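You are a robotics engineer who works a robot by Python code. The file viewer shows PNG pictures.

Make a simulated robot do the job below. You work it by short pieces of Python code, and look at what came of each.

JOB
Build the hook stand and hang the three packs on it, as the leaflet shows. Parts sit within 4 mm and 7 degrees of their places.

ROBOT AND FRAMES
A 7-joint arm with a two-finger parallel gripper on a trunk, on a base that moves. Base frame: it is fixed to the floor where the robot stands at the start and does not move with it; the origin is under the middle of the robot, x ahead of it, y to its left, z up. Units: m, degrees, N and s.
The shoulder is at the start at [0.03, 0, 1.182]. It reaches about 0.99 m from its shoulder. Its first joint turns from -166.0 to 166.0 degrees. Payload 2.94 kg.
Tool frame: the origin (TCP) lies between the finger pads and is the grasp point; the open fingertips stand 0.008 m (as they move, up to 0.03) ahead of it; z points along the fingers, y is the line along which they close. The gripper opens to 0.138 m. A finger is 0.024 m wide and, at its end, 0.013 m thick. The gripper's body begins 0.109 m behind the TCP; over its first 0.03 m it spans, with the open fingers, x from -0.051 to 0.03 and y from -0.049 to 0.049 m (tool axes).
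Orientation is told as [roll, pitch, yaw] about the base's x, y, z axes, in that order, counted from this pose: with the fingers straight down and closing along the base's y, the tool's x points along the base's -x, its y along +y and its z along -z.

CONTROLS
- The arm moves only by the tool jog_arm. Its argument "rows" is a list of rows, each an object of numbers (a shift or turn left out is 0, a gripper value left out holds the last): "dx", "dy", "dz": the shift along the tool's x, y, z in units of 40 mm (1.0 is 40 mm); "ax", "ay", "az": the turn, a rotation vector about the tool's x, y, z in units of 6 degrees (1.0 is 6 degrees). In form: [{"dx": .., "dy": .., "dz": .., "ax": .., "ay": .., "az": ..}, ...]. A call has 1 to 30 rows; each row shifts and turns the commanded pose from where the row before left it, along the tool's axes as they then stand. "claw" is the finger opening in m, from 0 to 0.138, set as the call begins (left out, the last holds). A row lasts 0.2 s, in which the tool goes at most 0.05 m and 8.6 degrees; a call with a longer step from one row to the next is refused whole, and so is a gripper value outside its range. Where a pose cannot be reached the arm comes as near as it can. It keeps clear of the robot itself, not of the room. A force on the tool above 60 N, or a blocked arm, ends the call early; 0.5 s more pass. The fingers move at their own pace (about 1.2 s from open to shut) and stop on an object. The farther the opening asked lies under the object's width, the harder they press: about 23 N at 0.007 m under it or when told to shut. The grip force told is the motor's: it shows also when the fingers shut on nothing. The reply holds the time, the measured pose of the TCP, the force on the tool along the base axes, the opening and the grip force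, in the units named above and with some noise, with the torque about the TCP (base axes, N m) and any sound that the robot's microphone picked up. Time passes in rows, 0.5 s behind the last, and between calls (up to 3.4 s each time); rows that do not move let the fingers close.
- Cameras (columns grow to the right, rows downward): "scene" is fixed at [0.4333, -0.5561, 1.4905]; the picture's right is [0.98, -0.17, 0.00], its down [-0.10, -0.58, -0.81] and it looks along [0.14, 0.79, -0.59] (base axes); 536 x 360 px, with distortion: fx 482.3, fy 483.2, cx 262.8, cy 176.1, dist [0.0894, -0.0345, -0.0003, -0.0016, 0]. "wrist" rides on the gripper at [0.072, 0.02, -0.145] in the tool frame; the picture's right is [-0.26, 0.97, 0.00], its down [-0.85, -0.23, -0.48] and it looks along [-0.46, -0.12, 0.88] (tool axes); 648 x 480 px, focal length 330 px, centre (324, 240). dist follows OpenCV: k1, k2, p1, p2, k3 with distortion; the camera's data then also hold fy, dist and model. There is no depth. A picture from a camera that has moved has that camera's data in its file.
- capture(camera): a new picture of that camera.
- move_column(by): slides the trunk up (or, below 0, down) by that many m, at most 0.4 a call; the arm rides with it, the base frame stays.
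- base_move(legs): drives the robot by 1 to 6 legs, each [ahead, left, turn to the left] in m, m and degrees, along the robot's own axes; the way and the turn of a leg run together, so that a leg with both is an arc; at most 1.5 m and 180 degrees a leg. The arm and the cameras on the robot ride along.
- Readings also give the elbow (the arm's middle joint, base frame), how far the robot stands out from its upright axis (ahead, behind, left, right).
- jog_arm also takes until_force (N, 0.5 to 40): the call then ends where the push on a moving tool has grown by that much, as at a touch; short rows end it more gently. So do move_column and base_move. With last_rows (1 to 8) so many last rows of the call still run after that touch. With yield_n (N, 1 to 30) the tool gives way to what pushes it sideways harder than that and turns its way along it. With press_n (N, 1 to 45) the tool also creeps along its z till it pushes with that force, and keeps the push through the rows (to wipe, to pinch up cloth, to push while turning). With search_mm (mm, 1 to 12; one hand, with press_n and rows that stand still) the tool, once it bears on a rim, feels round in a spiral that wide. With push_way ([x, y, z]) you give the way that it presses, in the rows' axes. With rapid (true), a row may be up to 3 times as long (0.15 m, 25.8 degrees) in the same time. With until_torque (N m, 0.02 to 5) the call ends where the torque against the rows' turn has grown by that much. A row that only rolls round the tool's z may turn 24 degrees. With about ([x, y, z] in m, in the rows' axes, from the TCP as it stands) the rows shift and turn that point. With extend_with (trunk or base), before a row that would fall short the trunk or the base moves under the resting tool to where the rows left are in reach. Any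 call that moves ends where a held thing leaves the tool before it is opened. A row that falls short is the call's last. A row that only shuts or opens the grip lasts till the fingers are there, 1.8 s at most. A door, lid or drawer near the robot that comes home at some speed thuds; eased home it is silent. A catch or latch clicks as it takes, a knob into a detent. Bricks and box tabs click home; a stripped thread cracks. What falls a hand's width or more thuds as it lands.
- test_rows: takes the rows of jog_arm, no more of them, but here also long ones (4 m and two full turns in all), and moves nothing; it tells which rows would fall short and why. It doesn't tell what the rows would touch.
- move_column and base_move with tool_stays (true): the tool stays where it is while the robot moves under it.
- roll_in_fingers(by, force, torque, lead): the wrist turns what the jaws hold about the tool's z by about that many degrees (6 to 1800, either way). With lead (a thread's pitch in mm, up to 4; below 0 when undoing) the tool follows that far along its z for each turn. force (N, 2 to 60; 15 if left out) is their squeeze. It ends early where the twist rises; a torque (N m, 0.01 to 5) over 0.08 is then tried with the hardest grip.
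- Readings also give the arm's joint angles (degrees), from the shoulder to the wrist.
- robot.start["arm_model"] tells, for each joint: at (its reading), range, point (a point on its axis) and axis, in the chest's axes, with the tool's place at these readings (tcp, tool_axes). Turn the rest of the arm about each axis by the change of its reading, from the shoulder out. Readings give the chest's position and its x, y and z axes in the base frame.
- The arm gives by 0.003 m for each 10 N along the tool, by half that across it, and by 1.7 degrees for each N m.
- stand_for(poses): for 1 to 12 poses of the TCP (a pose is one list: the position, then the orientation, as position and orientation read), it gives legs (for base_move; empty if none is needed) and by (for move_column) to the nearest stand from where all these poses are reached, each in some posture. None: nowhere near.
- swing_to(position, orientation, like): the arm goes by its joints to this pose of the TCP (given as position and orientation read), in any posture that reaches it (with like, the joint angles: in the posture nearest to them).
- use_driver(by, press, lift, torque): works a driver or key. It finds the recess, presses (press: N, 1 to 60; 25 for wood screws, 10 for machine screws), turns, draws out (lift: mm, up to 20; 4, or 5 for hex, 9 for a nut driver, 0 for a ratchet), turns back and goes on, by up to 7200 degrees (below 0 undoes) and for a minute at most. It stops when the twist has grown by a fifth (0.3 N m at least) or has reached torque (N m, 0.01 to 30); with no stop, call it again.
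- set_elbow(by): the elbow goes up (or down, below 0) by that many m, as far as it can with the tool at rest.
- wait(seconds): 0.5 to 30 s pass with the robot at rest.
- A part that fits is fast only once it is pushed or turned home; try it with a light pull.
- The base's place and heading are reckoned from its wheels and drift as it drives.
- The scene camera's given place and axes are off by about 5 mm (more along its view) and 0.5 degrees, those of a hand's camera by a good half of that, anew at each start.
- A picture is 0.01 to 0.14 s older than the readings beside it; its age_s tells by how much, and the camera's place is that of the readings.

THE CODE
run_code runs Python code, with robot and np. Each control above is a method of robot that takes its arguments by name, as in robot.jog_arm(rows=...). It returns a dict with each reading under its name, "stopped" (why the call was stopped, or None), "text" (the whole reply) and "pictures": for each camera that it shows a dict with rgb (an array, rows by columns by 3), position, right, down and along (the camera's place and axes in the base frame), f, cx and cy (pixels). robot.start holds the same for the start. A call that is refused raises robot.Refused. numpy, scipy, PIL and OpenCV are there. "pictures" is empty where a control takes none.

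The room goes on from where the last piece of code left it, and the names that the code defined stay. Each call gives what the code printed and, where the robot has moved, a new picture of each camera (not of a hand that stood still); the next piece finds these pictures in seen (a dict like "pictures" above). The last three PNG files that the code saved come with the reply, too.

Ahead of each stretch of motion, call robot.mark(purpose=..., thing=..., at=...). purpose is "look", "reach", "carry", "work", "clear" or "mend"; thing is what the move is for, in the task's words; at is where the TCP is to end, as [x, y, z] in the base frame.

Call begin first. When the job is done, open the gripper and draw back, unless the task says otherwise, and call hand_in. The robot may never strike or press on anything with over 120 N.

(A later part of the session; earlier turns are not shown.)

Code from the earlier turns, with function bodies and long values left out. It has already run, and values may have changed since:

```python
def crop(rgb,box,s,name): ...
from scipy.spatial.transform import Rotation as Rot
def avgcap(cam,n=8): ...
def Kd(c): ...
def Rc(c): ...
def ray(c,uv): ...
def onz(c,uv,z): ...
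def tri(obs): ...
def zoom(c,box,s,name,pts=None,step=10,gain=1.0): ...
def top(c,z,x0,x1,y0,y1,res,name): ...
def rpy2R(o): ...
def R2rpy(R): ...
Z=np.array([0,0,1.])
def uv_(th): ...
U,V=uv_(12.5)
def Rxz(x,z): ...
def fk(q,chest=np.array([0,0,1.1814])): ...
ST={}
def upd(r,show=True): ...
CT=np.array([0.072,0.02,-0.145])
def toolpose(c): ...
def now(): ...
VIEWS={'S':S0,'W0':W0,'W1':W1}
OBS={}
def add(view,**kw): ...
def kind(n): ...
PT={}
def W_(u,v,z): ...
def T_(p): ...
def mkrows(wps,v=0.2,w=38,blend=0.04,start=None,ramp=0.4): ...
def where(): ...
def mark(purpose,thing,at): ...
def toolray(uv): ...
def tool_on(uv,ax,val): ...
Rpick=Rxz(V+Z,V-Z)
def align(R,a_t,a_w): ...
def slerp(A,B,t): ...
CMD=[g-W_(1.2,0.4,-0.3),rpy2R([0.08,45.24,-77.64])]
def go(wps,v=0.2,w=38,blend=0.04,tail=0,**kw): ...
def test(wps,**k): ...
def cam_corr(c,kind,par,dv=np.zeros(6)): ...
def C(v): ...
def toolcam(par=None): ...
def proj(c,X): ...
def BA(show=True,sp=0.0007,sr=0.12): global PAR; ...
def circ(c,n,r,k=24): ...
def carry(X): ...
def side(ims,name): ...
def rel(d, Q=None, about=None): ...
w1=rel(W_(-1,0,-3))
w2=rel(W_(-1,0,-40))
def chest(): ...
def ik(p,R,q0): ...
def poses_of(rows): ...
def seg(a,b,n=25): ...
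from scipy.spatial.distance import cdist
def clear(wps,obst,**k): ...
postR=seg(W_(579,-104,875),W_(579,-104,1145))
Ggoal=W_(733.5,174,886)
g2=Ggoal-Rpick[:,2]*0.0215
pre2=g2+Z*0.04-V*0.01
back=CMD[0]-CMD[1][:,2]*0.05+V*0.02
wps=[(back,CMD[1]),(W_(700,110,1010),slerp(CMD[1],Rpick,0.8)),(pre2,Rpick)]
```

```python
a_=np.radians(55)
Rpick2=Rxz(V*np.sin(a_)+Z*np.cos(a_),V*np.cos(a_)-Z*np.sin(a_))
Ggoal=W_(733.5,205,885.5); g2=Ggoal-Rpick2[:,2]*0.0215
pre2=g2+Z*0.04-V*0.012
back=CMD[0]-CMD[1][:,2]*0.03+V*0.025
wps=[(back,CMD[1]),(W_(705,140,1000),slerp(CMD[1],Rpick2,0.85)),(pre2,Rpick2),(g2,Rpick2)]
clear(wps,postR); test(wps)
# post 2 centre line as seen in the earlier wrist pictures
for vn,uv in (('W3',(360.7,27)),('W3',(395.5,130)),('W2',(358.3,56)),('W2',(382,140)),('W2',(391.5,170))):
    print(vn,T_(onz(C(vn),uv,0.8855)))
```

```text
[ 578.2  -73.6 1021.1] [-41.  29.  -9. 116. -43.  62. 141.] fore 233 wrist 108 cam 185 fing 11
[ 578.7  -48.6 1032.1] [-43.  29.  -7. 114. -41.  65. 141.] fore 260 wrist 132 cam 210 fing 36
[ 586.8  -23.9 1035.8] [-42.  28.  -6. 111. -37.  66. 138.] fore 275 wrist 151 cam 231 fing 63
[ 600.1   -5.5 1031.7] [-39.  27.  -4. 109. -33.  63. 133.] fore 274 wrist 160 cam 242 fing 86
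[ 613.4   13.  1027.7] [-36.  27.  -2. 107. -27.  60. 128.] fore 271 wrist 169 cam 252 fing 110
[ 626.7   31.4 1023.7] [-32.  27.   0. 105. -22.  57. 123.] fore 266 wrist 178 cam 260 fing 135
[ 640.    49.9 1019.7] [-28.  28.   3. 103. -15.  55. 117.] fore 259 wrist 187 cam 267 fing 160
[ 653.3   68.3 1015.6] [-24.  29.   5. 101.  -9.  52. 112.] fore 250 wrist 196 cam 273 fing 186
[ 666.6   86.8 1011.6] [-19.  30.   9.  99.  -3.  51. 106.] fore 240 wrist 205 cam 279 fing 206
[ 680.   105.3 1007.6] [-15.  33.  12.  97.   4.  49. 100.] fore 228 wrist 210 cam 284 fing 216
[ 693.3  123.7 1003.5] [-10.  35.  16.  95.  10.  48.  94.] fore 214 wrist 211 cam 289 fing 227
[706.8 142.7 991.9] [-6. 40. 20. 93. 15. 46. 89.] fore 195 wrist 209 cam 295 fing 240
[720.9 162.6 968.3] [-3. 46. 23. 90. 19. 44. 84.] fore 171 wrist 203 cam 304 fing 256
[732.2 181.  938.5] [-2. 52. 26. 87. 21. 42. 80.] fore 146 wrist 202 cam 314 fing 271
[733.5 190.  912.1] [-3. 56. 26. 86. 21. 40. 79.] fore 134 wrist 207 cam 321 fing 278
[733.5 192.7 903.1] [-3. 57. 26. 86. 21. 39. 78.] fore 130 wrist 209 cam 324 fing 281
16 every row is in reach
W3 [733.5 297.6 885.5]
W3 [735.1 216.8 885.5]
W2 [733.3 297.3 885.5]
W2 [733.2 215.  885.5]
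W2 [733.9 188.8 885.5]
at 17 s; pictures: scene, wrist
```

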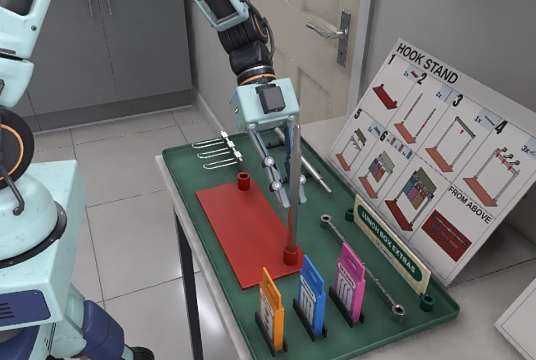

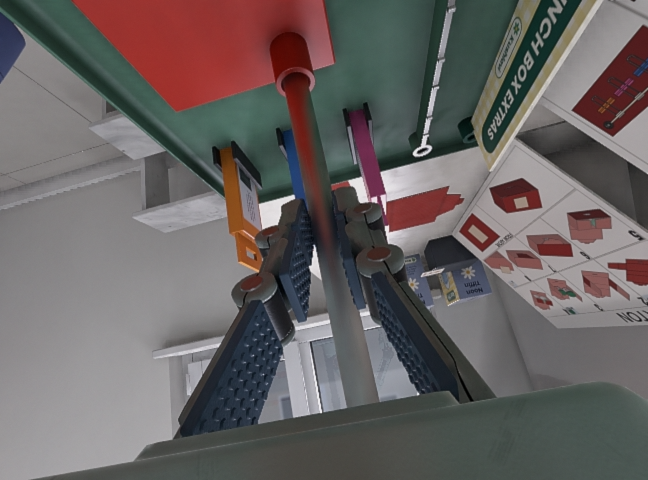

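```python
def claw(w): 
    r=upd(robot.jog_arm(rows=[{'dx':0}],claw=w)); return r
mark('clear','first post',back)
claw(0.042)
mark('reach','second post',g2)
go(wps)
VIEWS['W6']=W6=avgcap('wrist',4)
if not ST['r']['stopped'] and np.linalg.norm(ST['r']['force'])<4:
    claw(0.0); pg,Rg=where(); W6b=avgcap('wrist',4)
```

```text
time_s: 17.4 | position: [0.5842, 0.0448, 1.0164] | orientation: [0.2, -44.9, -77.6] | force: [0.4, -0.9, -0.5] | mean force: [-0.19, 0.19, -1.03] | torque: [0.0, -0.02, -0.01] | grip_width: 0.042 | gripper_force: 0.1 | joint angles: [-40.6, 29.5, -9.2, 116.6, -44.1, 60.7, 140.9] | joints allow a turn about the tool's z of: [120.0, -330.0] | chest position: [0.1507, -0.0016, 1.1822] | STOPPED: None
time_s: 21.0 | position: [0.6746, 0.3485, 0.9033] | orientation: [0.2, 35.2, -77.0] | force: [0.1, 0.1, -0.1] | torque: [0.04, -0.01, 0.0] | grip_width: 0.042 | gripper_force: 0.2 | joint angles: [-2.6, 57.0, 26.9, 85.8, 20.6, 39.0, 78.4] | joints allow a turn about the tool's z of: [110.0, -300.0] | chest position: [0.1511, -0.0017, 1.1802] | STOPPED: None
tcp uvz [734.2 193.5 904.5] rpy [  0.23  35.3  -76.98]
   miss [0.7 0.9 1.4] rows 16
time_s: 21.8 | position: [0.6746, 0.3487, 0.9034] | orientation: [0.4, 35.2, -76.8] | force: [0.9, 0.8, 0.6] | mean force: [0.71, 0.69, 0.09] | torque: [0.03, -0.05, -0.02] | grip_width: 0.0163 | gripper_force: 22.9 | joint angles: [-2.5, 57.0, 27.0, 85.8, 20.6, 38.8, 78.4] | joints allow a turn about the tool's z of: [110.0, -300.0] | chest position: [0.1512, -0.0016, 1.1802] | STOPPED: None
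tcp uvz [734.4 193.1 905.4] rpy [  0.36  35.26 -76.86]
at 22 s; pictures: scene, wrist
```

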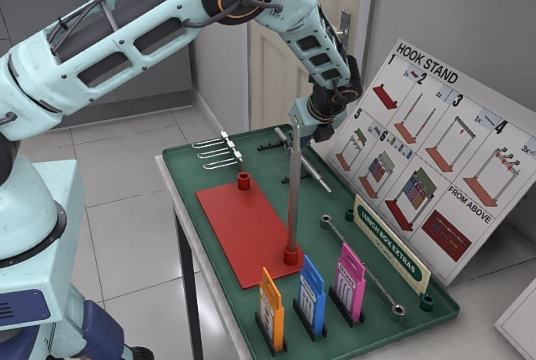

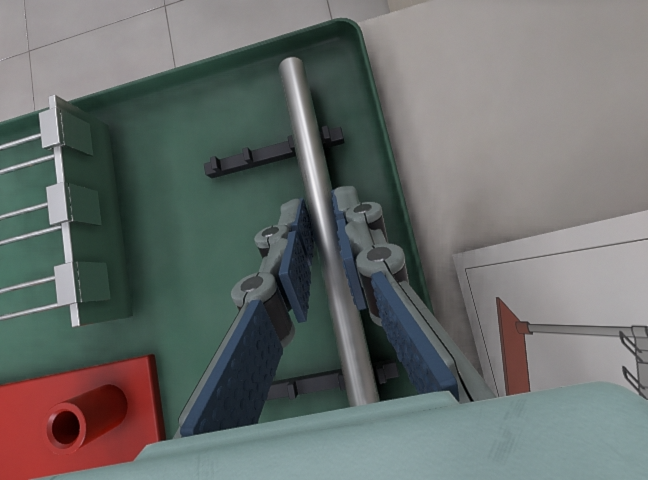

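```python
VIEWS['W6']=W6b
side([zoom(W6b,(265,45,320,100),8,'a.png',gain=1.2),zoom(W6b,(30,345,170,460),6,'a.png',gain=1.2)],'a.png')
zoom(W6b,(0,85,140,335),4.5,'b.png',gain=1.2)
E=onz(C('W6'),(291,65),0.882); print(T_(E))
e_t=Rg.T@(E-pg); d_t=Rg.T@V; print(e_t*1e3,d_t)
h=-V*np.cos(np.radians(15))+U*np.sin(np.radians(15))
Rp=align(Rxz(-Z*np.sin(a_)-h*np.cos(a_),-Z*np.cos(a_)+h*np.sin(a_)),d_t*[1,0,1],-Z)
tgt=PT['sockL']+Z*0.009-Rp@(e_t*[1,0,1])
wps=[(pg+Z*0.06,Rg),((pg+tgt)/2*[1,1,0]+Z*1.045,slerp(Rg,Rp,0.55)),(tgt+Z*0.025,Rp),(tgt,Rp)]
clear(wps,postR); test(wps)
```

```text
[734.8 302.2 882. ]
[75.5832  1.0474 82.144 ] [0.8165 0.0076 0.5773]
[733.6 192.7 912.5] [-3. 56. 27. 86. 21. 39. 79.] fore 134 wrist 209 cam 324 fing 281
[734.  192.9 940.6] [-2. 52. 27. 87. 21. 42. 81.] fore 149 wrist 210 cam 324 fing 281
[729.6 191.7 967.6] [-4. 48. 25. 88. 19. 44. 84.] fore 175 wrist 219 cam 327 fing 281
[718.9 188.8 980.8] [-9. 43. 21. 89. 15. 44. 90.] fore 205 wrist 236 cam 334 fing 282
[707.4 185.5 992.2] [-16.  39.  17.  90.  10.  46.  96.] fore 236 wrist 257 cam 343 fing 284
[ 695.9  182.3 1003.6] [-22.  36.  12.  91.   4.  48. 102.] fore 266 wrist 275 cam 353 fing 288
[ 684.4  179.1 1015. ] [-28.  34.   9.  92.  -2.  51. 108.] fore 294 wrist 289 cam 363 fing 292
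[ 672.9  175.9 1026.4] [-34.  33.   5.  92.  -8.  54. 114.] fore 320 wrist 297 cam 373 fing 295
[ 661.3  172.6 1037.3] [-40.  32.   3.  91. -14.  58. 119.] fore 345 wrist 303 cam 383 fing 285
[ 648.7  169.1 1043.9] [-45.  32.   0.  92. -19.  62. 124.] fore 365 wrist 309 cam 391 fing 275
[ 634.9  165.2 1045.4] [-50.  32.  -1.  92. -24.  66. 129.] fore 382 wrist 315 cam 398 fing 265
[ 620.8  161.3 1045.7] [-54.  34.  -3.  93. -29.  69. 133.] fore 396 wrist 321 cam 404 fing 255
[ 606.8  157.4 1046. ] [-58.  35.  -4.  94. -33.  73. 136.] fore 410 wrist 327 cam 408 fing 247
[ 592.7  153.4 1046.3] [-62.  37.  -5.  95. -36.  77. 139.] fore 422 wrist 332 cam 411 fing 239
[ 578.6  149.5 1046.6] [-66.  40.  -6.  95. -39.  82. 142.] fore 433 wrist 338 cam 413 fing 232
[ 573.9  148.2 1031.2] [-67.  42.  -6.  96. -39.  82. 144.] fore 433 wrist 339 cam 413 fing 230
[ 573.9  148.2 1021.7] [-67.  43.  -6.  96. -39.  81. 145.] fore 432 wrist 339 cam 413 fing 230
17 every row is in reach
at 22 s; pictures: scene, wrist, a.png, b.png
```

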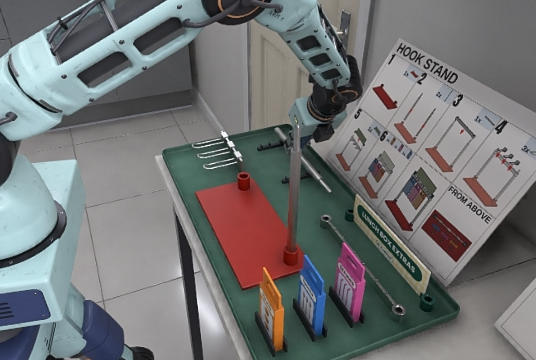

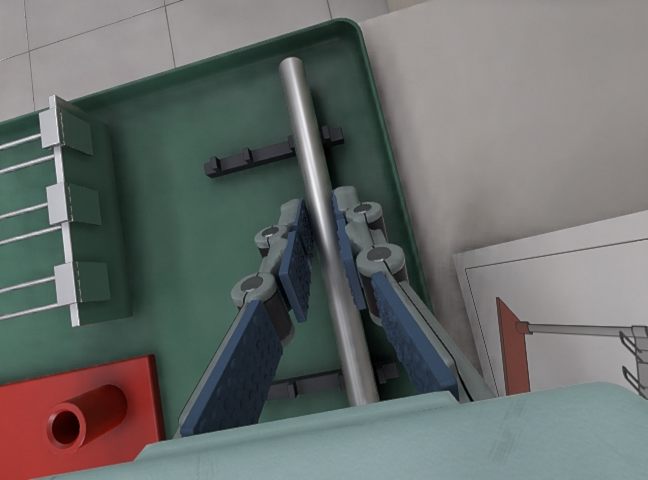

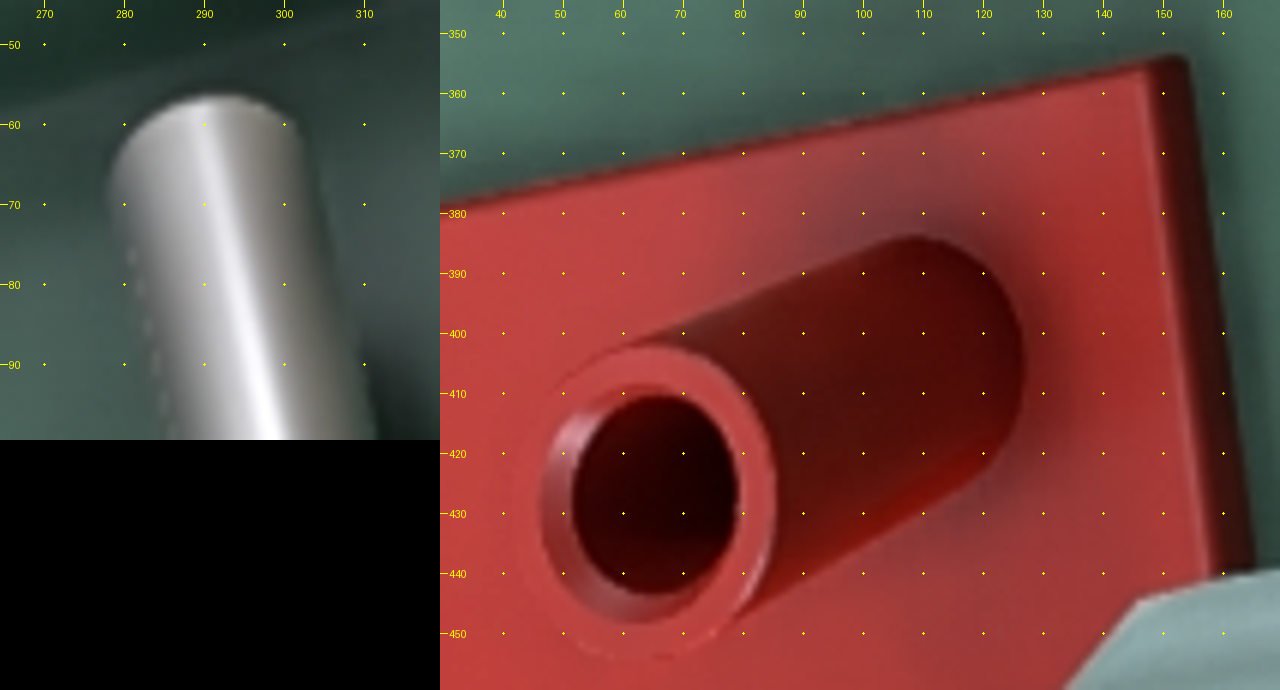

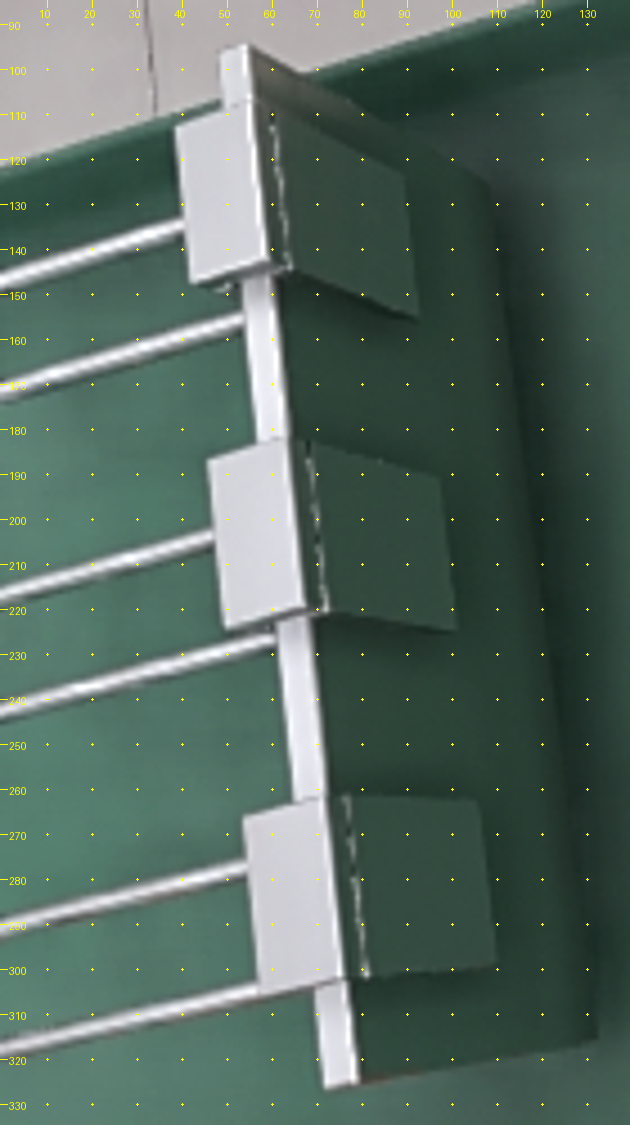

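```python
add('W6',sockL=(63,428.2),plFL=(147,356),hk1=(64.7,283.5),hk2=(56.7,203.2),hk3=(49,127.8),rackend=(75.3,326))
for k in ('end1','end2','tip1','tip2','pe'): OBS.pop(k)
BA(show=['sockL','sockR','hk1','hk2','hk3','sh1'])
E=onz(C('W6'),(290.5,66),0.882); e_t=Rg.T@(E-pg); print(e_t)
tgt=PT['sockL']+Z*0.009-Rp@(e_t*[1,0,1])
wps=[(pg+Z*0.06,Rg),((pg+tgt)/2*[1,1,0]+Z*1.045,slerp(Rg,Rp,0.55)),(tgt+Z*0.025,Rp),(tgt,Rp)]
mark('carry','second post',tgt)
go(wps)
VIEWS['W7']=W7=avgcap('wrist',6); S7=avgcap('scene',10)
side([zoom(W7,(250,15,325,100),8,'a.png',gain=1.2),zoom(S7,(225,155,262,195),16,'a.png',step=5,gain=1.4)],'a.png')
```

```text
scene [-0.4  5.2 -0.6] [ 0.21 -0.08 -0.35] hand [-0.7 -1.2  1.5] [-0.48  0.26 -0.11] sd [0.5 0.5 0.8] fing [11.8 26.9  5.9 26.9] cost 29.4
  W0 [0.1 0.  0.3] [-0.06  0.03 -0.03]
  W1 [-0.6  0.3 -0.1] [ 0.1   0.01 -0.08]
  W2 [-0.8  0.3 -0.2] [ 0.01 -0.02  0.01]
  W3 [ 1.1 -0.5  0.1] [-0.02  0.    0.04]
  W4 [ 0.5 -0.3  0. ] [-0.03  0.02  0.09]
  W5 [ 0.  0. -0.] [ 0. -0. -0.]
  W6 [-0.1  0.1 -0.2] [ 0.03 -0.02  0.02]
sockL uvz [579.8 125.8 902.8] {'S': [-0.1, 0.4], 'W0': [0.3, 0.2], 'W1': [-0.1, 0.4], 'W2': [-0.6, 0.1], 'W3': [0.1, 0.0], 'W6': [0.0, -0.2]}
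sockR uvz [ 578.9 -103.8  903.8] {'S': [0.3, -0.0], 'W0': [0.2, -0.1], 'W1': [-0.1, 0.3], 'W4': [-0.3, 0.0]}
hk1 uvz [594.2 198.9 907.6] {'S': [-0.1, 0.1], 'W0': [-0.1, -0.1], 'W2': [0.3, 0.0], 'W3': [-0.1, -0.2], 'W6': [-0.0, 0.1]}
hk2 uvz [594.5 243.7 907.8] {'S': [0.0, 0.0], 'W0': [-0.2, 0.1], 'W2': [0.0, -0.2], 'W3': [0.0, 0.2], 'W6': [-0.1, -0.1]}
sh1 uvz [684.3  73.5 884.2] {'W1': [0.0, 0.2], 'W0': [-0.4, 0.2], 'W2': [-0.2, -0.2]}
hk3 uvz [594.6 288.5 907.9] {'W2': [-0.2, -0.0], 'S': [-0.0, 0.2], 'W3': [0.2, -0.2], 'W6': [-0.0, 0.1]}
[0.0752 0.0004 0.0819]
time_s: 25.9 | position: [0.529, 0.2681, 1.02] | orientation: [0.3, -54.6, -62.4] | force: [0.5, 0.0, -1.0] | torque: [-0.02, 0.01, 0.02] | grip_width: 0.0163 | gripper_force: 22.9 | joint angles: [-66.6, 43.4, -5.6, 96.3, -40.0, 79.9, 145.3] | joints allow a turn about the tool's z of: [70.0, -340.0] | chest position: [0.1511, -0.0017, 1.1806] | STOPPED: None
tcp uvz [ 571.9  147.  1021.4] rpy [  0.41 -54.59 -62.47]
   miss [-1.8 -1.4  1. ] rows 17
at 26 s; pictures: scene, wrist, a.png
```

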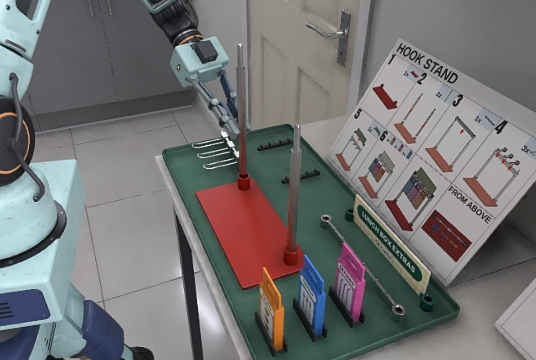

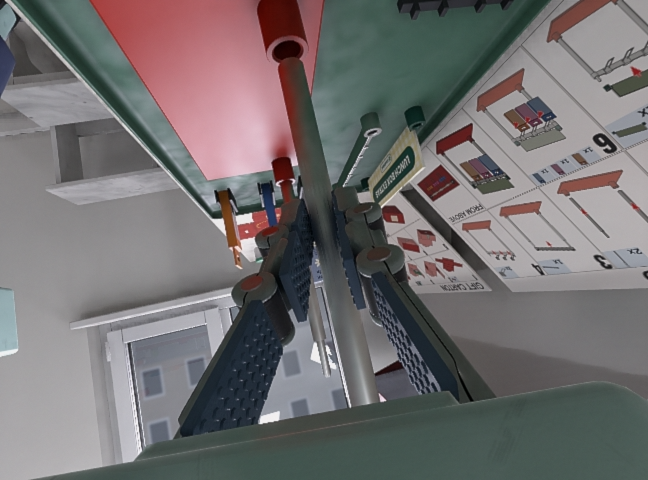

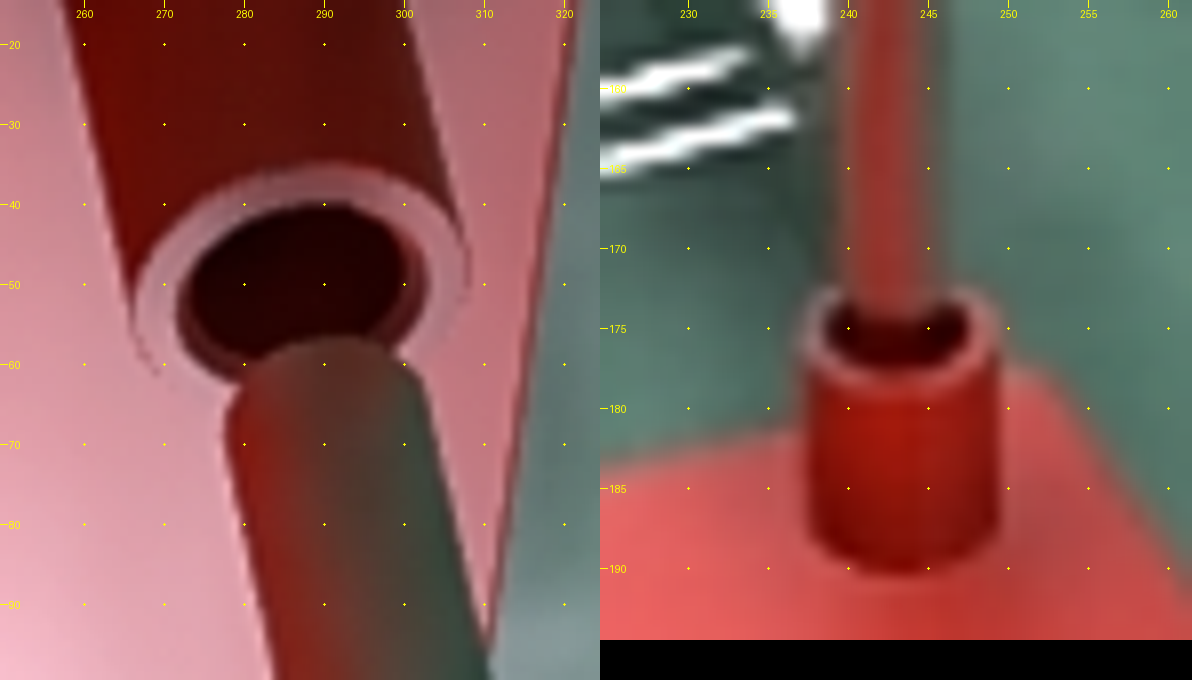

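```python
so=tri([(C('W7'),(287,51.2)),(C('S'),(243.2,175.3))]); pe=tri([(C('W7'),(290.2,65.6)),(C('S'),(242.7,172.2))])
print(T_(so[0]),so[1],T_(pe[0]),pe[1],T_(pe[0]-so[0]))
p7,R7=toolpose(W7); print(T_(p7+R7@e_t), T_(R7@d_t))
print(proj(C('S'),[pe[0]+Z*0.229,pe[0]+Z*0.273,PT['sockR']+Z*0.2,PT['sockR']+Z*0.244]))
side([zoom(S7,(225,35,262,85),16,'a.png',step=5,gain=1.2),zoom(S7,(280,115,317,165),16,'a.png',step=5,gain=1.2)],'a.png')
zoom(W7,(345,100,435,215),8,'b.png',gain=1.3)
```

```text
[579.4 125.8 903.5] [[1.1, 0.3], [-0.3, 0.1]] [578.9 125.  912.4] [[0.0, 0.0], [0.0, -0.0]] [-0.5 -0.8  8.9]
[578.9 124.9 912.7] [  10.6    5.6 -999.9]
[[239.4849  66.4977]
 [238.703   41.9591]
 [295.5702 149.983 ]
 [296.8626 123.7173]]
at 26 s; pictures: a.png, b.png
```

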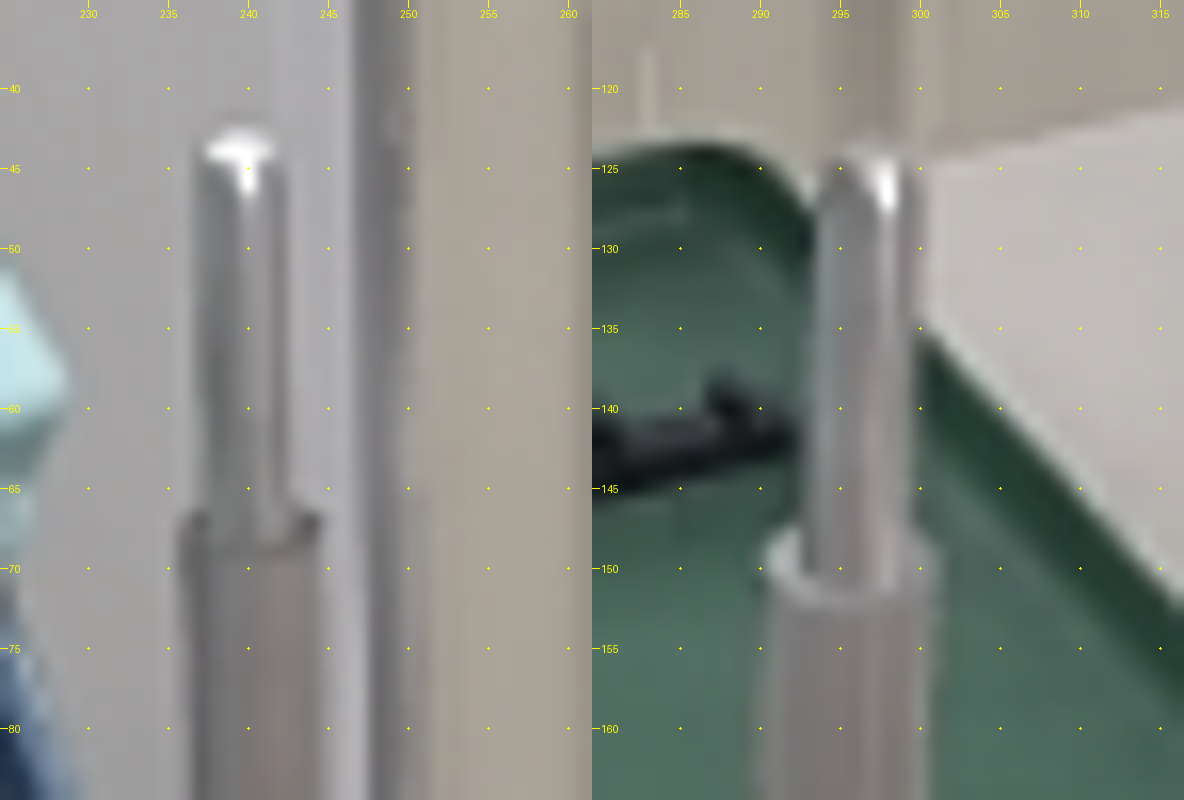

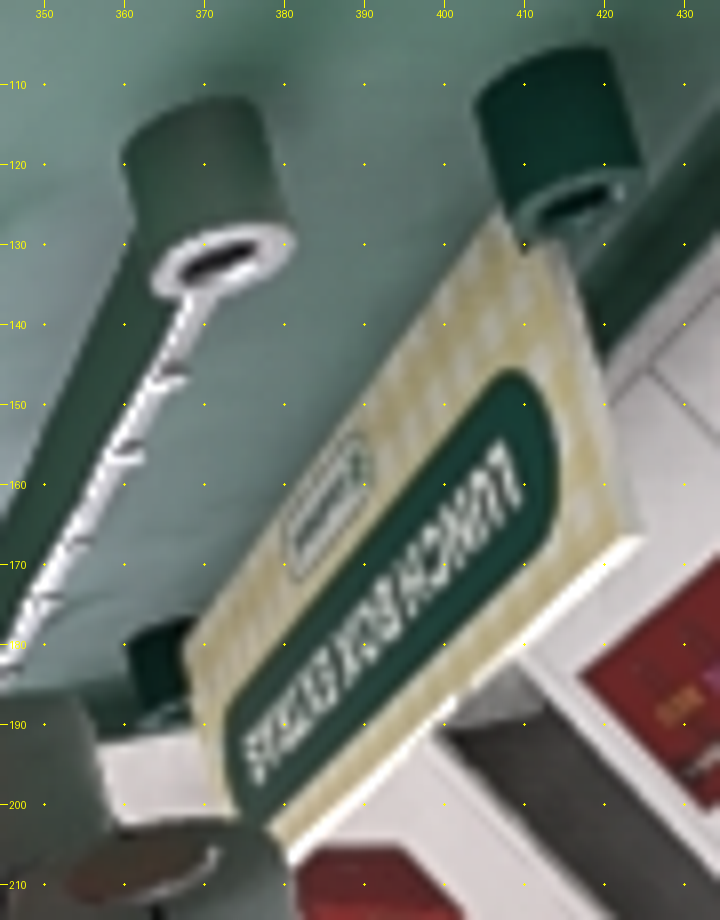

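```python
w1=rel(W_(0.5,0.8,-4)); w2=rel(W_(0.5,0.8,-43))
mark('carry','second post',w2[0]+Z*0.005)
go([w1,w2],v=0.025,blend=0.002,until_force=8)
```

```text
time_s: 28.6 | position: [0.5275, 0.2699, 0.982] | orientation: [0.4, -54.6, -62.4] | force: [0.2, 1.8, -4.3] | torque: [0.04, 0.02, 0.03] | grip_width: 0.0163 | gripper_force: 23.1 | joint angles: [-66.8, 47.7, -5.8, 95.6, -39.9, 76.9, 147.6] | joints allow a turn about the tool's z of: [70.0, -340.0] | chest position: [0.1512, -0.0013, 1.1805] | heard: snap | stopped in row 11: the force on the tool changed by as much as was asked; the commanded pose now lies on the row's line, as far along as the tool got | STOPPED: stopped in row 11: the force on the tool changed by as much as was asked; the commanded pose now lies on the row's line, as far along as the tool got
tcp uvz [572.1 150.  982.8] rpy [  0.61 -54.62 -62.56]
   miss [-2.1  0.8  5.4] rows 11
at 29 s; pictures: scene, wrist
```

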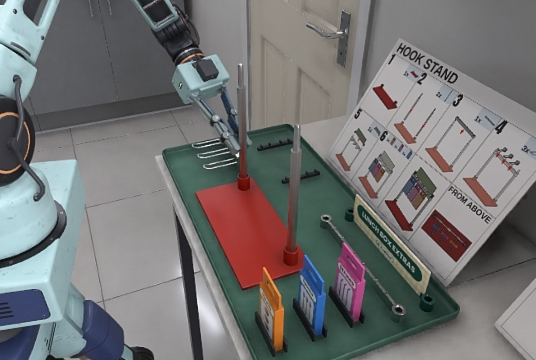

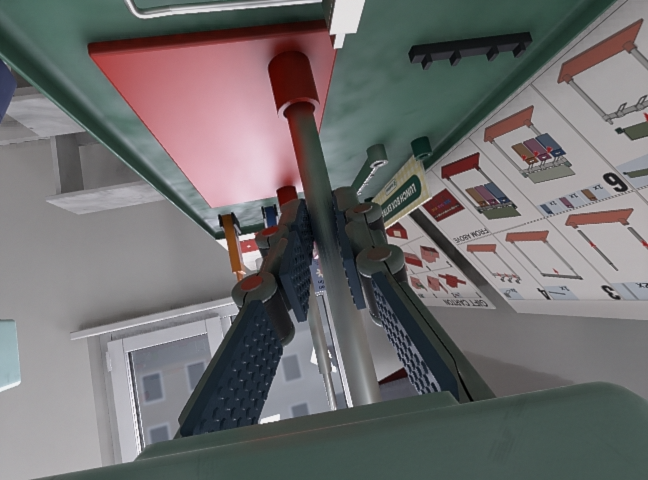

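```python
CMD[:]=[w2[0]+Z*0.006,w2[1]]
def go(wps,v=0.2,w=38,blend=0.04,tail=0,**kw):
    rows=mkrows(wps,v,w,blend,start=tuple(CMD))+[{'dx':0}]*tail
    ps=[tuple(CMD)]+poses_of(rows); off=now()[0]-CMD[0]
    r=upd(robot.jog_arm(rows=rows,**kw)); p,R=where()
    print('   miss',T_(p-np.array(wps[-1][0])),'rows',len(rows))
    if 'press_n' in kw or 'yield_n' in kw: CMD[:]=[p,R]
    elif r['stopped']:
        c=[(np.linalg.norm(a[0]+t*(b[0]-a[0])-p),a[0]+t*(b[0]-a[0]),b[1]) for a,b in zip(ps,ps[1:]) for t in np.linspace(0,1,40)]
        c=min(c,key=lambda e:e[0]); CMD[:]=[c[1],c[2]]
    else: CMD[:]=list(ps[-1])
    return r
add('W7',sockL=(287,51.2),barL=(372.3,132),hdrL=(416.5,125),hdrTL=(423,166.5))
BA(show=['sockL','sockR','barL','barR','hdrL','hdrR','hdrTL','hdrTR'])
postL=seg(W_(579.6,126,875),W_(579.6,126,1147)); posts=np.vstack([postL,postR])
bc=(PT['barL']+PT['barR'])/2; bd=PT['barL']-PT['barR']; bd[2]=0; print(T_(bc),T_(bd))
Rb=Rxz(bd,-Z)
preb=bc*[1,1,0]+Z*0.965
back=CMD[0]-CMD[1][:,2]*0.03-h*0.02
wps=[(back,CMD[1]),(W_(680,185,1030),slerp(CMD[1],Rb,0.4)),(W_(695,20,1040),slerp(CMD[1],Rb,0.9)),(preb+Z*0.06,Rb),(preb,Rb)]
clear(wps+[(bc*[1,1,0]+Z*0.9,Rb)],posts); test(wps)
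```

```text
scene [-0.5  3.8  0.3] [ 0.21 -0.05 -0.35] hand [-0.6 -1.1  1.2] [-0.46  0.23 -0.1 ] sd [0.5 0.4 0.6] fing [11.9 26.6  5.6 26.6] cost 32.9
  W0 [ 0.  -0.   0.2] [-0.06  0.05 -0.03]
  W1 [-0.8  0.2 -0.1] [ 0.09  0.02 -0.06]
  W2 [-0.9  0.3 -0.1] [ 0.01 -0.01  0.02]
  W3 [ 1.  -0.5  0.2] [-0.02  0.    0.03]
  W4 [ 0.5 -0.3 -0.1] [-0.02  0.03  0.09]
  W5 [ 0.  0. -0.] [-0.  0. -0.]
  W6 [-0.2  0.  -0.2] [ 0.03 -0.02  0.02]
  W7 [0.5 0.2 0.2] [-0.02 -0.05 -0.  ]
sockL uvz [579.5 125.5 903. ] {'S': [-0.1, 0.3], 'W0': [0.2, 0.2], 'W1': [-0.1, 0.3], 'W2': [-0.7, 0.2], 'W3': [0.1, 0.0], 'W6': [-0.0, -0.2], 'W7': [0.1, -0.1]}
sockR uvz [ 578.9 -104.1  903.5] {'S': [0.3, 0.0], 'W0': [0.2, -0.1], 'W1': [-0.0, 0.3], 'W4': [-0.3, 0.0]}
barL uvz [683.3 -39.4 885.8] {'S': [0.0, -0.1], 'W0': [0.4, -0.0], 'W1': [-0.2, 0.2], 'W7': [-0.3, -0.1]}
hdrR uvz [ 737.  -269.   886.3] {'S': [-0.1, 0.1], 'W0': [0.1, 0.1]}
hdrL uvz [738.  -39.2 886. ] {'S': [0.0, -0.1], 'W0': [0.4, -0.1], 'W1': [-0.1, 0.3], 'W7': [-0.3, -0.1]}
hdrTR uvz [ 737.9 -258.9  934.5] {'S': [-0.3, 0.2], 'W0': [-0.2, 0.0], 'W1': [0.2, 0.2], 'W4': [0.1, 0.0]}
barR uvz [ 682.9 -268.8  886.3] {'W1': [-0.2, 0.1], 'S': [0.3, -0.3], 'W4': [-0.3, -0.2]}
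hdrTL uvz [738.3 -49.7 934.4] {'W1': [-0.3, -0.4], 'S': [0.2, 0.1], 'W0': [0.1, -0.2], 'W7': [0.6, 0.3]}
[ 683.1 -154.1  886.1] [  0.4 229.4   0. ]
[571.9 158.1 987. ] [-67.  48.  -5.  94. -39.  79. 147.] fore 236 wrist 122 cam 194 fing 11
[567.8 182.4 997.5] [-68.  48.  -5.  90. -38.  82. 146.] fore 255 wrist 146 cam 219 fing 35
[ 593.4  190.3 1008.4] [-65.  47.  -4.  86. -36.  81. 142.] fore 246 wrist 144 cam 221 fing 48
[ 631.8  187.9 1018. ] [-59.  46.  -4.  82. -33.  79. 137.] fore 227 wrist 138 cam 217 fing 71
[ 665.3  180.4 1026.5] [-53.  45.  -2.  78. -30.  76. 132.] fore 213 wrist 136 cam 213 fing 97
[ 682.1  154.9 1031.7] [-47.  41.  -1.  81. -26.  71. 128.] fore 198 wrist 122 cam 191 fing 106
[ 686.3  116.1 1034.2] [-40.  37.  -0.  86. -22.  65. 123.] fore 183 wrist 104 cam 157 fing 103
[ 689.8   76.7 1036.6] [-32.  33.   1.  91. -17.  61. 116.] fore 182 wrist 107 cam 134 fing 108
[ 692.9   37.2 1038.5] [-24.  31.   2.  93. -12.  58. 108.] fore 199 wrist 132 cam 130 fing 132
[ 693.2   -2.2 1037.8] [-17.  30.   3.  94.  -8.  56. 101.] fore 222 wrist 158 cam 140 fing 152
[ 690.8  -41.7 1034.7] [-12.  29.   3.  96.  -6.  55.  95.] fore 209 wrist 131 cam 158 fing 127
[ 688.1  -81.1 1031.3] [-7. 29.  3. 96. -5. 54. 89.] fore 194 wrist 112 cam 165 fing 111
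[ 685.4 -120.6 1027.9] [-2. 30.  3. 96. -3. 54. 83.] fore 187 wrist 107 cam 141 fing 107
[ 683.4 -149.3 1014.6] [ 2. 32.  3. 95. -2. 53. 79.] fore 180 wrist 114 cam 128 fing 114
[ 683.1 -154.1  979.4] [ 2. 35.  3. 97. -2. 49. 79.] fore 154 wrist 116 cam 126 fing 116
[ 683.1 -154.1  939.7] [ 2. 39.  2. 97. -2. 44. 79.] fore 127 wrist 116 cam 126 fing 116
[ 683.1 -154.1  909.9] [ 2. 42.  2. 98. -2. 41. 79.] fore 108 wrist 116 cam 126 fing 116
[ 683.1 -154.1  900. ] [ 2. 43.  2. 98. -2. 39. 79.] fore 102 wrist 115 cam 126 fing 116
17 every row is in reach
at 29 s; pictures: scene, wrist
```

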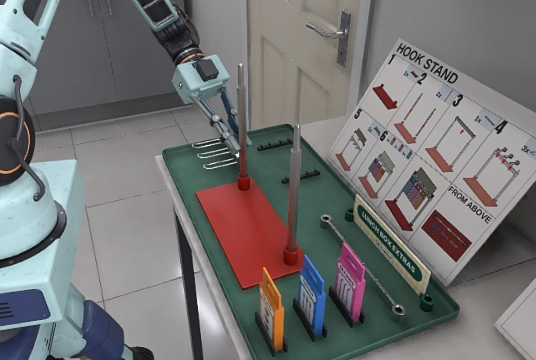

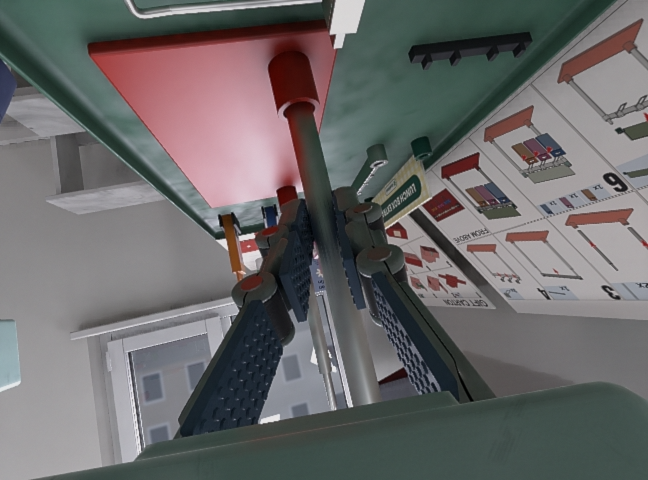

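```python
mark('clear','second post',back)
claw(0.036)
preb=bc*[1,1,0]+Z*0.955
wps=[(back,CMD[1]),(W_(690,185,1030),slerp(CMD[1],Rb,0.4)),(W_(700,20,1040),slerp(CMD[1],Rb,0.9)),(preb+Z*0.07,Rb),(preb,Rb)]
mark('reach','crossbar',preb)
go(wps)
VIEWS['W8']=W8=avgcap('wrist',6); S8=avgcap('scene',10)
zoom(W8,(230,20,420,200),6,'a.png',gain=1.2)
zoom(W8,(230,180,480,410),4.5,'b.png',gain=1.2)
```

```text
time_s: 29.4 | position: [0.5277, 0.2688, 0.9835] | orientation: [0.4, -54.6, -62.4] | force: [-0.4, -0.1, 0.3] | mean force: [0.13, 0.58, -0.85] | torque: [0.01, 0.02, 0.0] | grip_width: 0.0362 | gripper_force: 0.1 | joint angles: [-66.7, 47.6, -5.9, 95.9, -40.0, 76.8, 147.7] | joints allow a turn about the tool's z of: [70.0, -340.0] | chest position: [0.151, -0.0017, 1.1806] | STOPPED: None
time_s: 33.3 | position: [0.701, -0.0016, 0.9528] | orientation: [0.0, 0.4, -77.2] | force: [-0.2, 0.2, 0.1] | torque: [-0.01, -0.03, 0.03] | grip_width: 0.0361 | gripper_force: 0.1 | joint angles: [1.9, 37.9, 2.1, 96.8, -1.3, 45.3, 78.1] | joints allow a turn about the tool's z of: [140.0, -290.0] | chest position: [0.1507, -0.0003, 1.1832] | STOPPED: None
tcp uvz [ 681.8 -153.9  952.9] rpy [  0.02   0.37 -77.35]
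   miss [-1.3  0.2 -2.1] rows 17
at 33 s; pictures: scene, wrist, a.png, b.png
```

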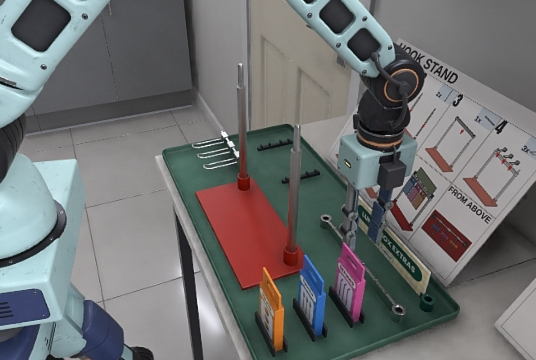

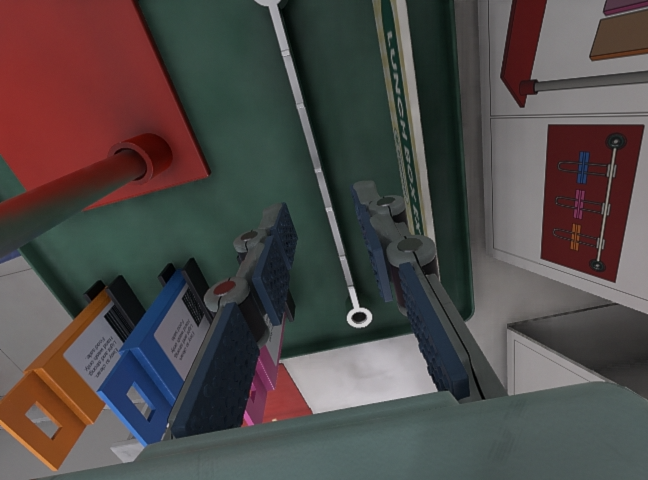

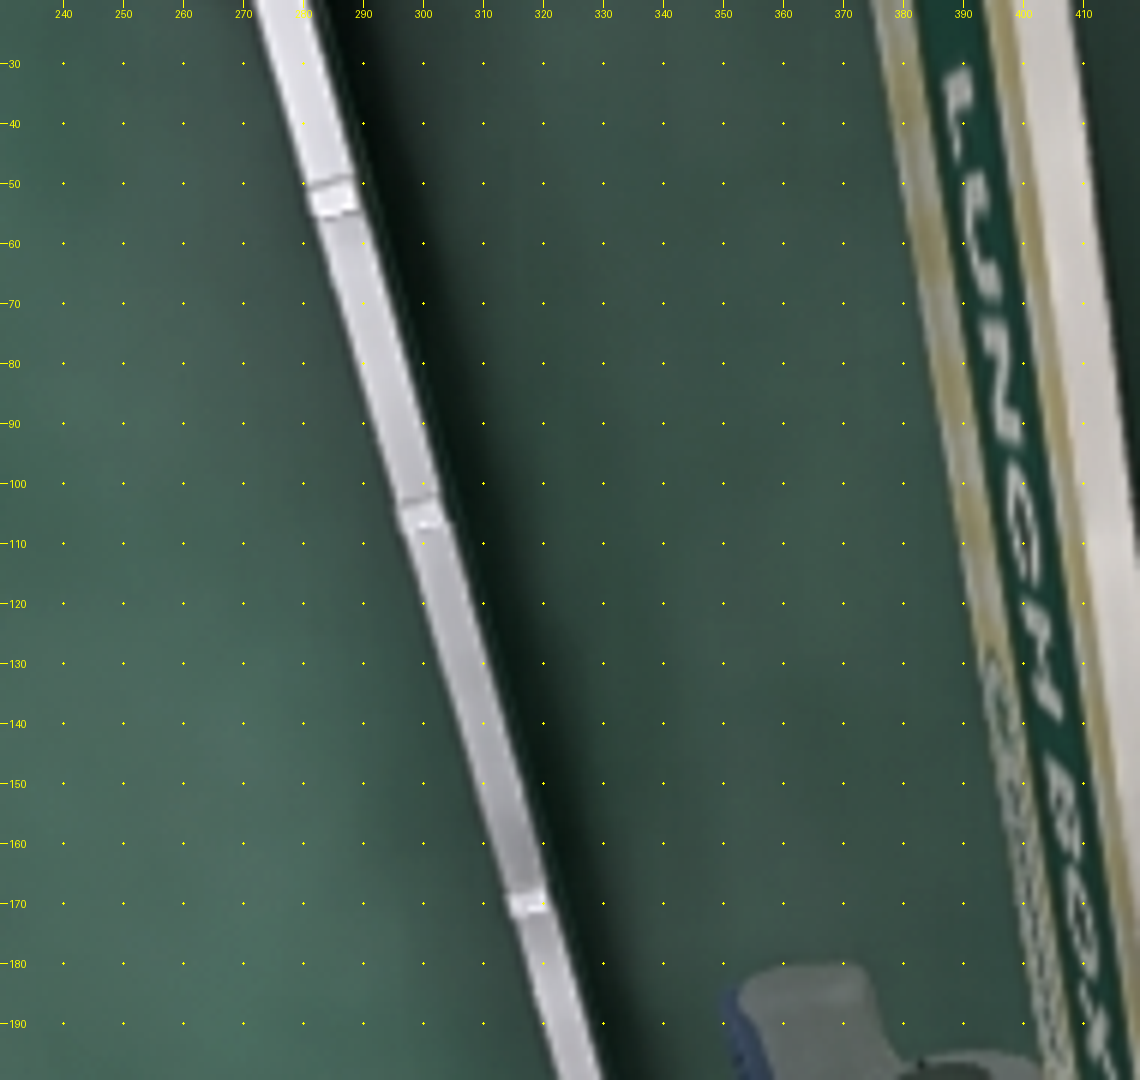

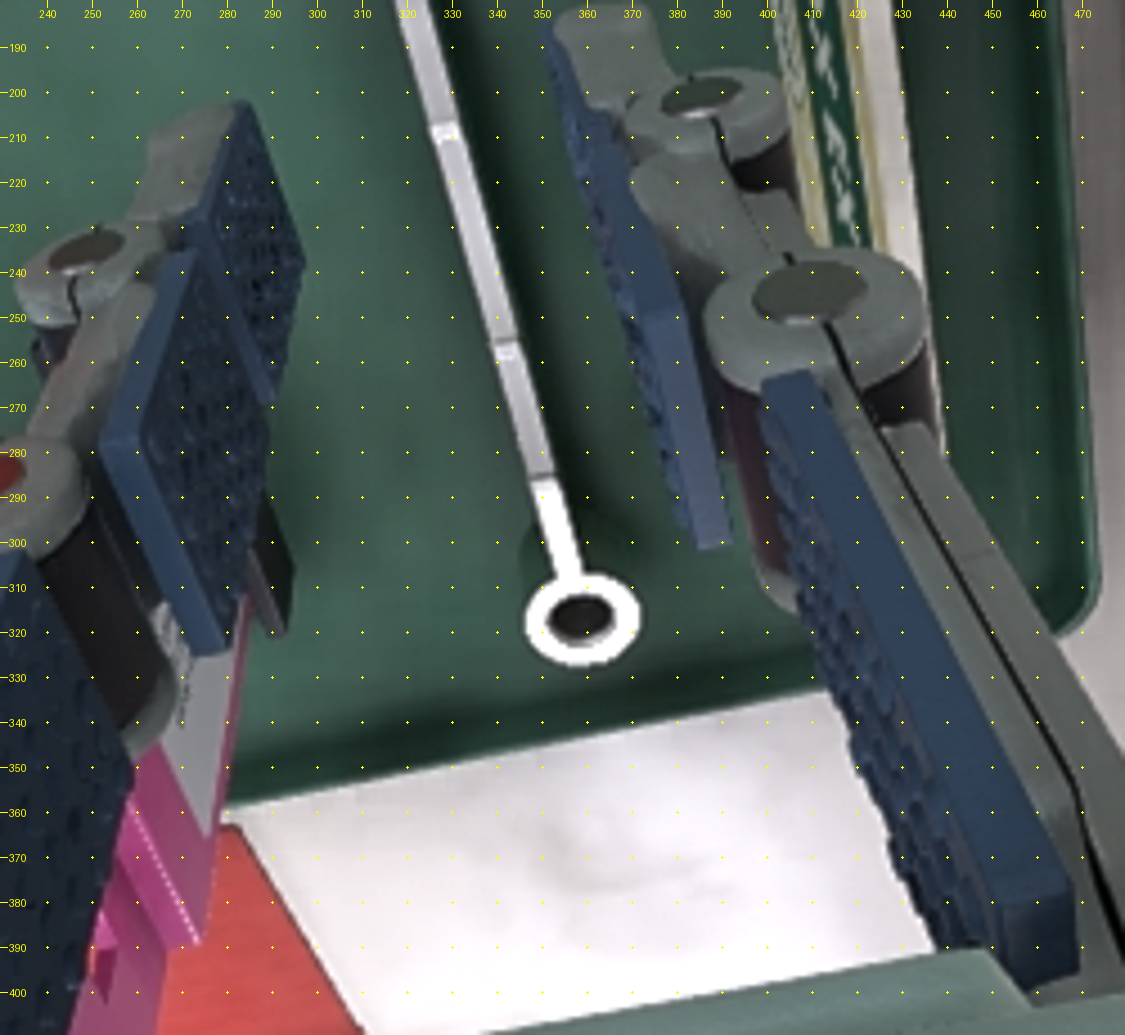

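```python
zoom(W8,(530,110,648,295),6,'a.png',gain=1.5)
zoom(W8,(0,340,180,480),6.5,'b.png',gain=1.3)
zoom(W8,(90,110,230,215),8,'c.png',gain=1.4)
```

```text
at 33 s; pictures: a.png, b.png, c.png
```

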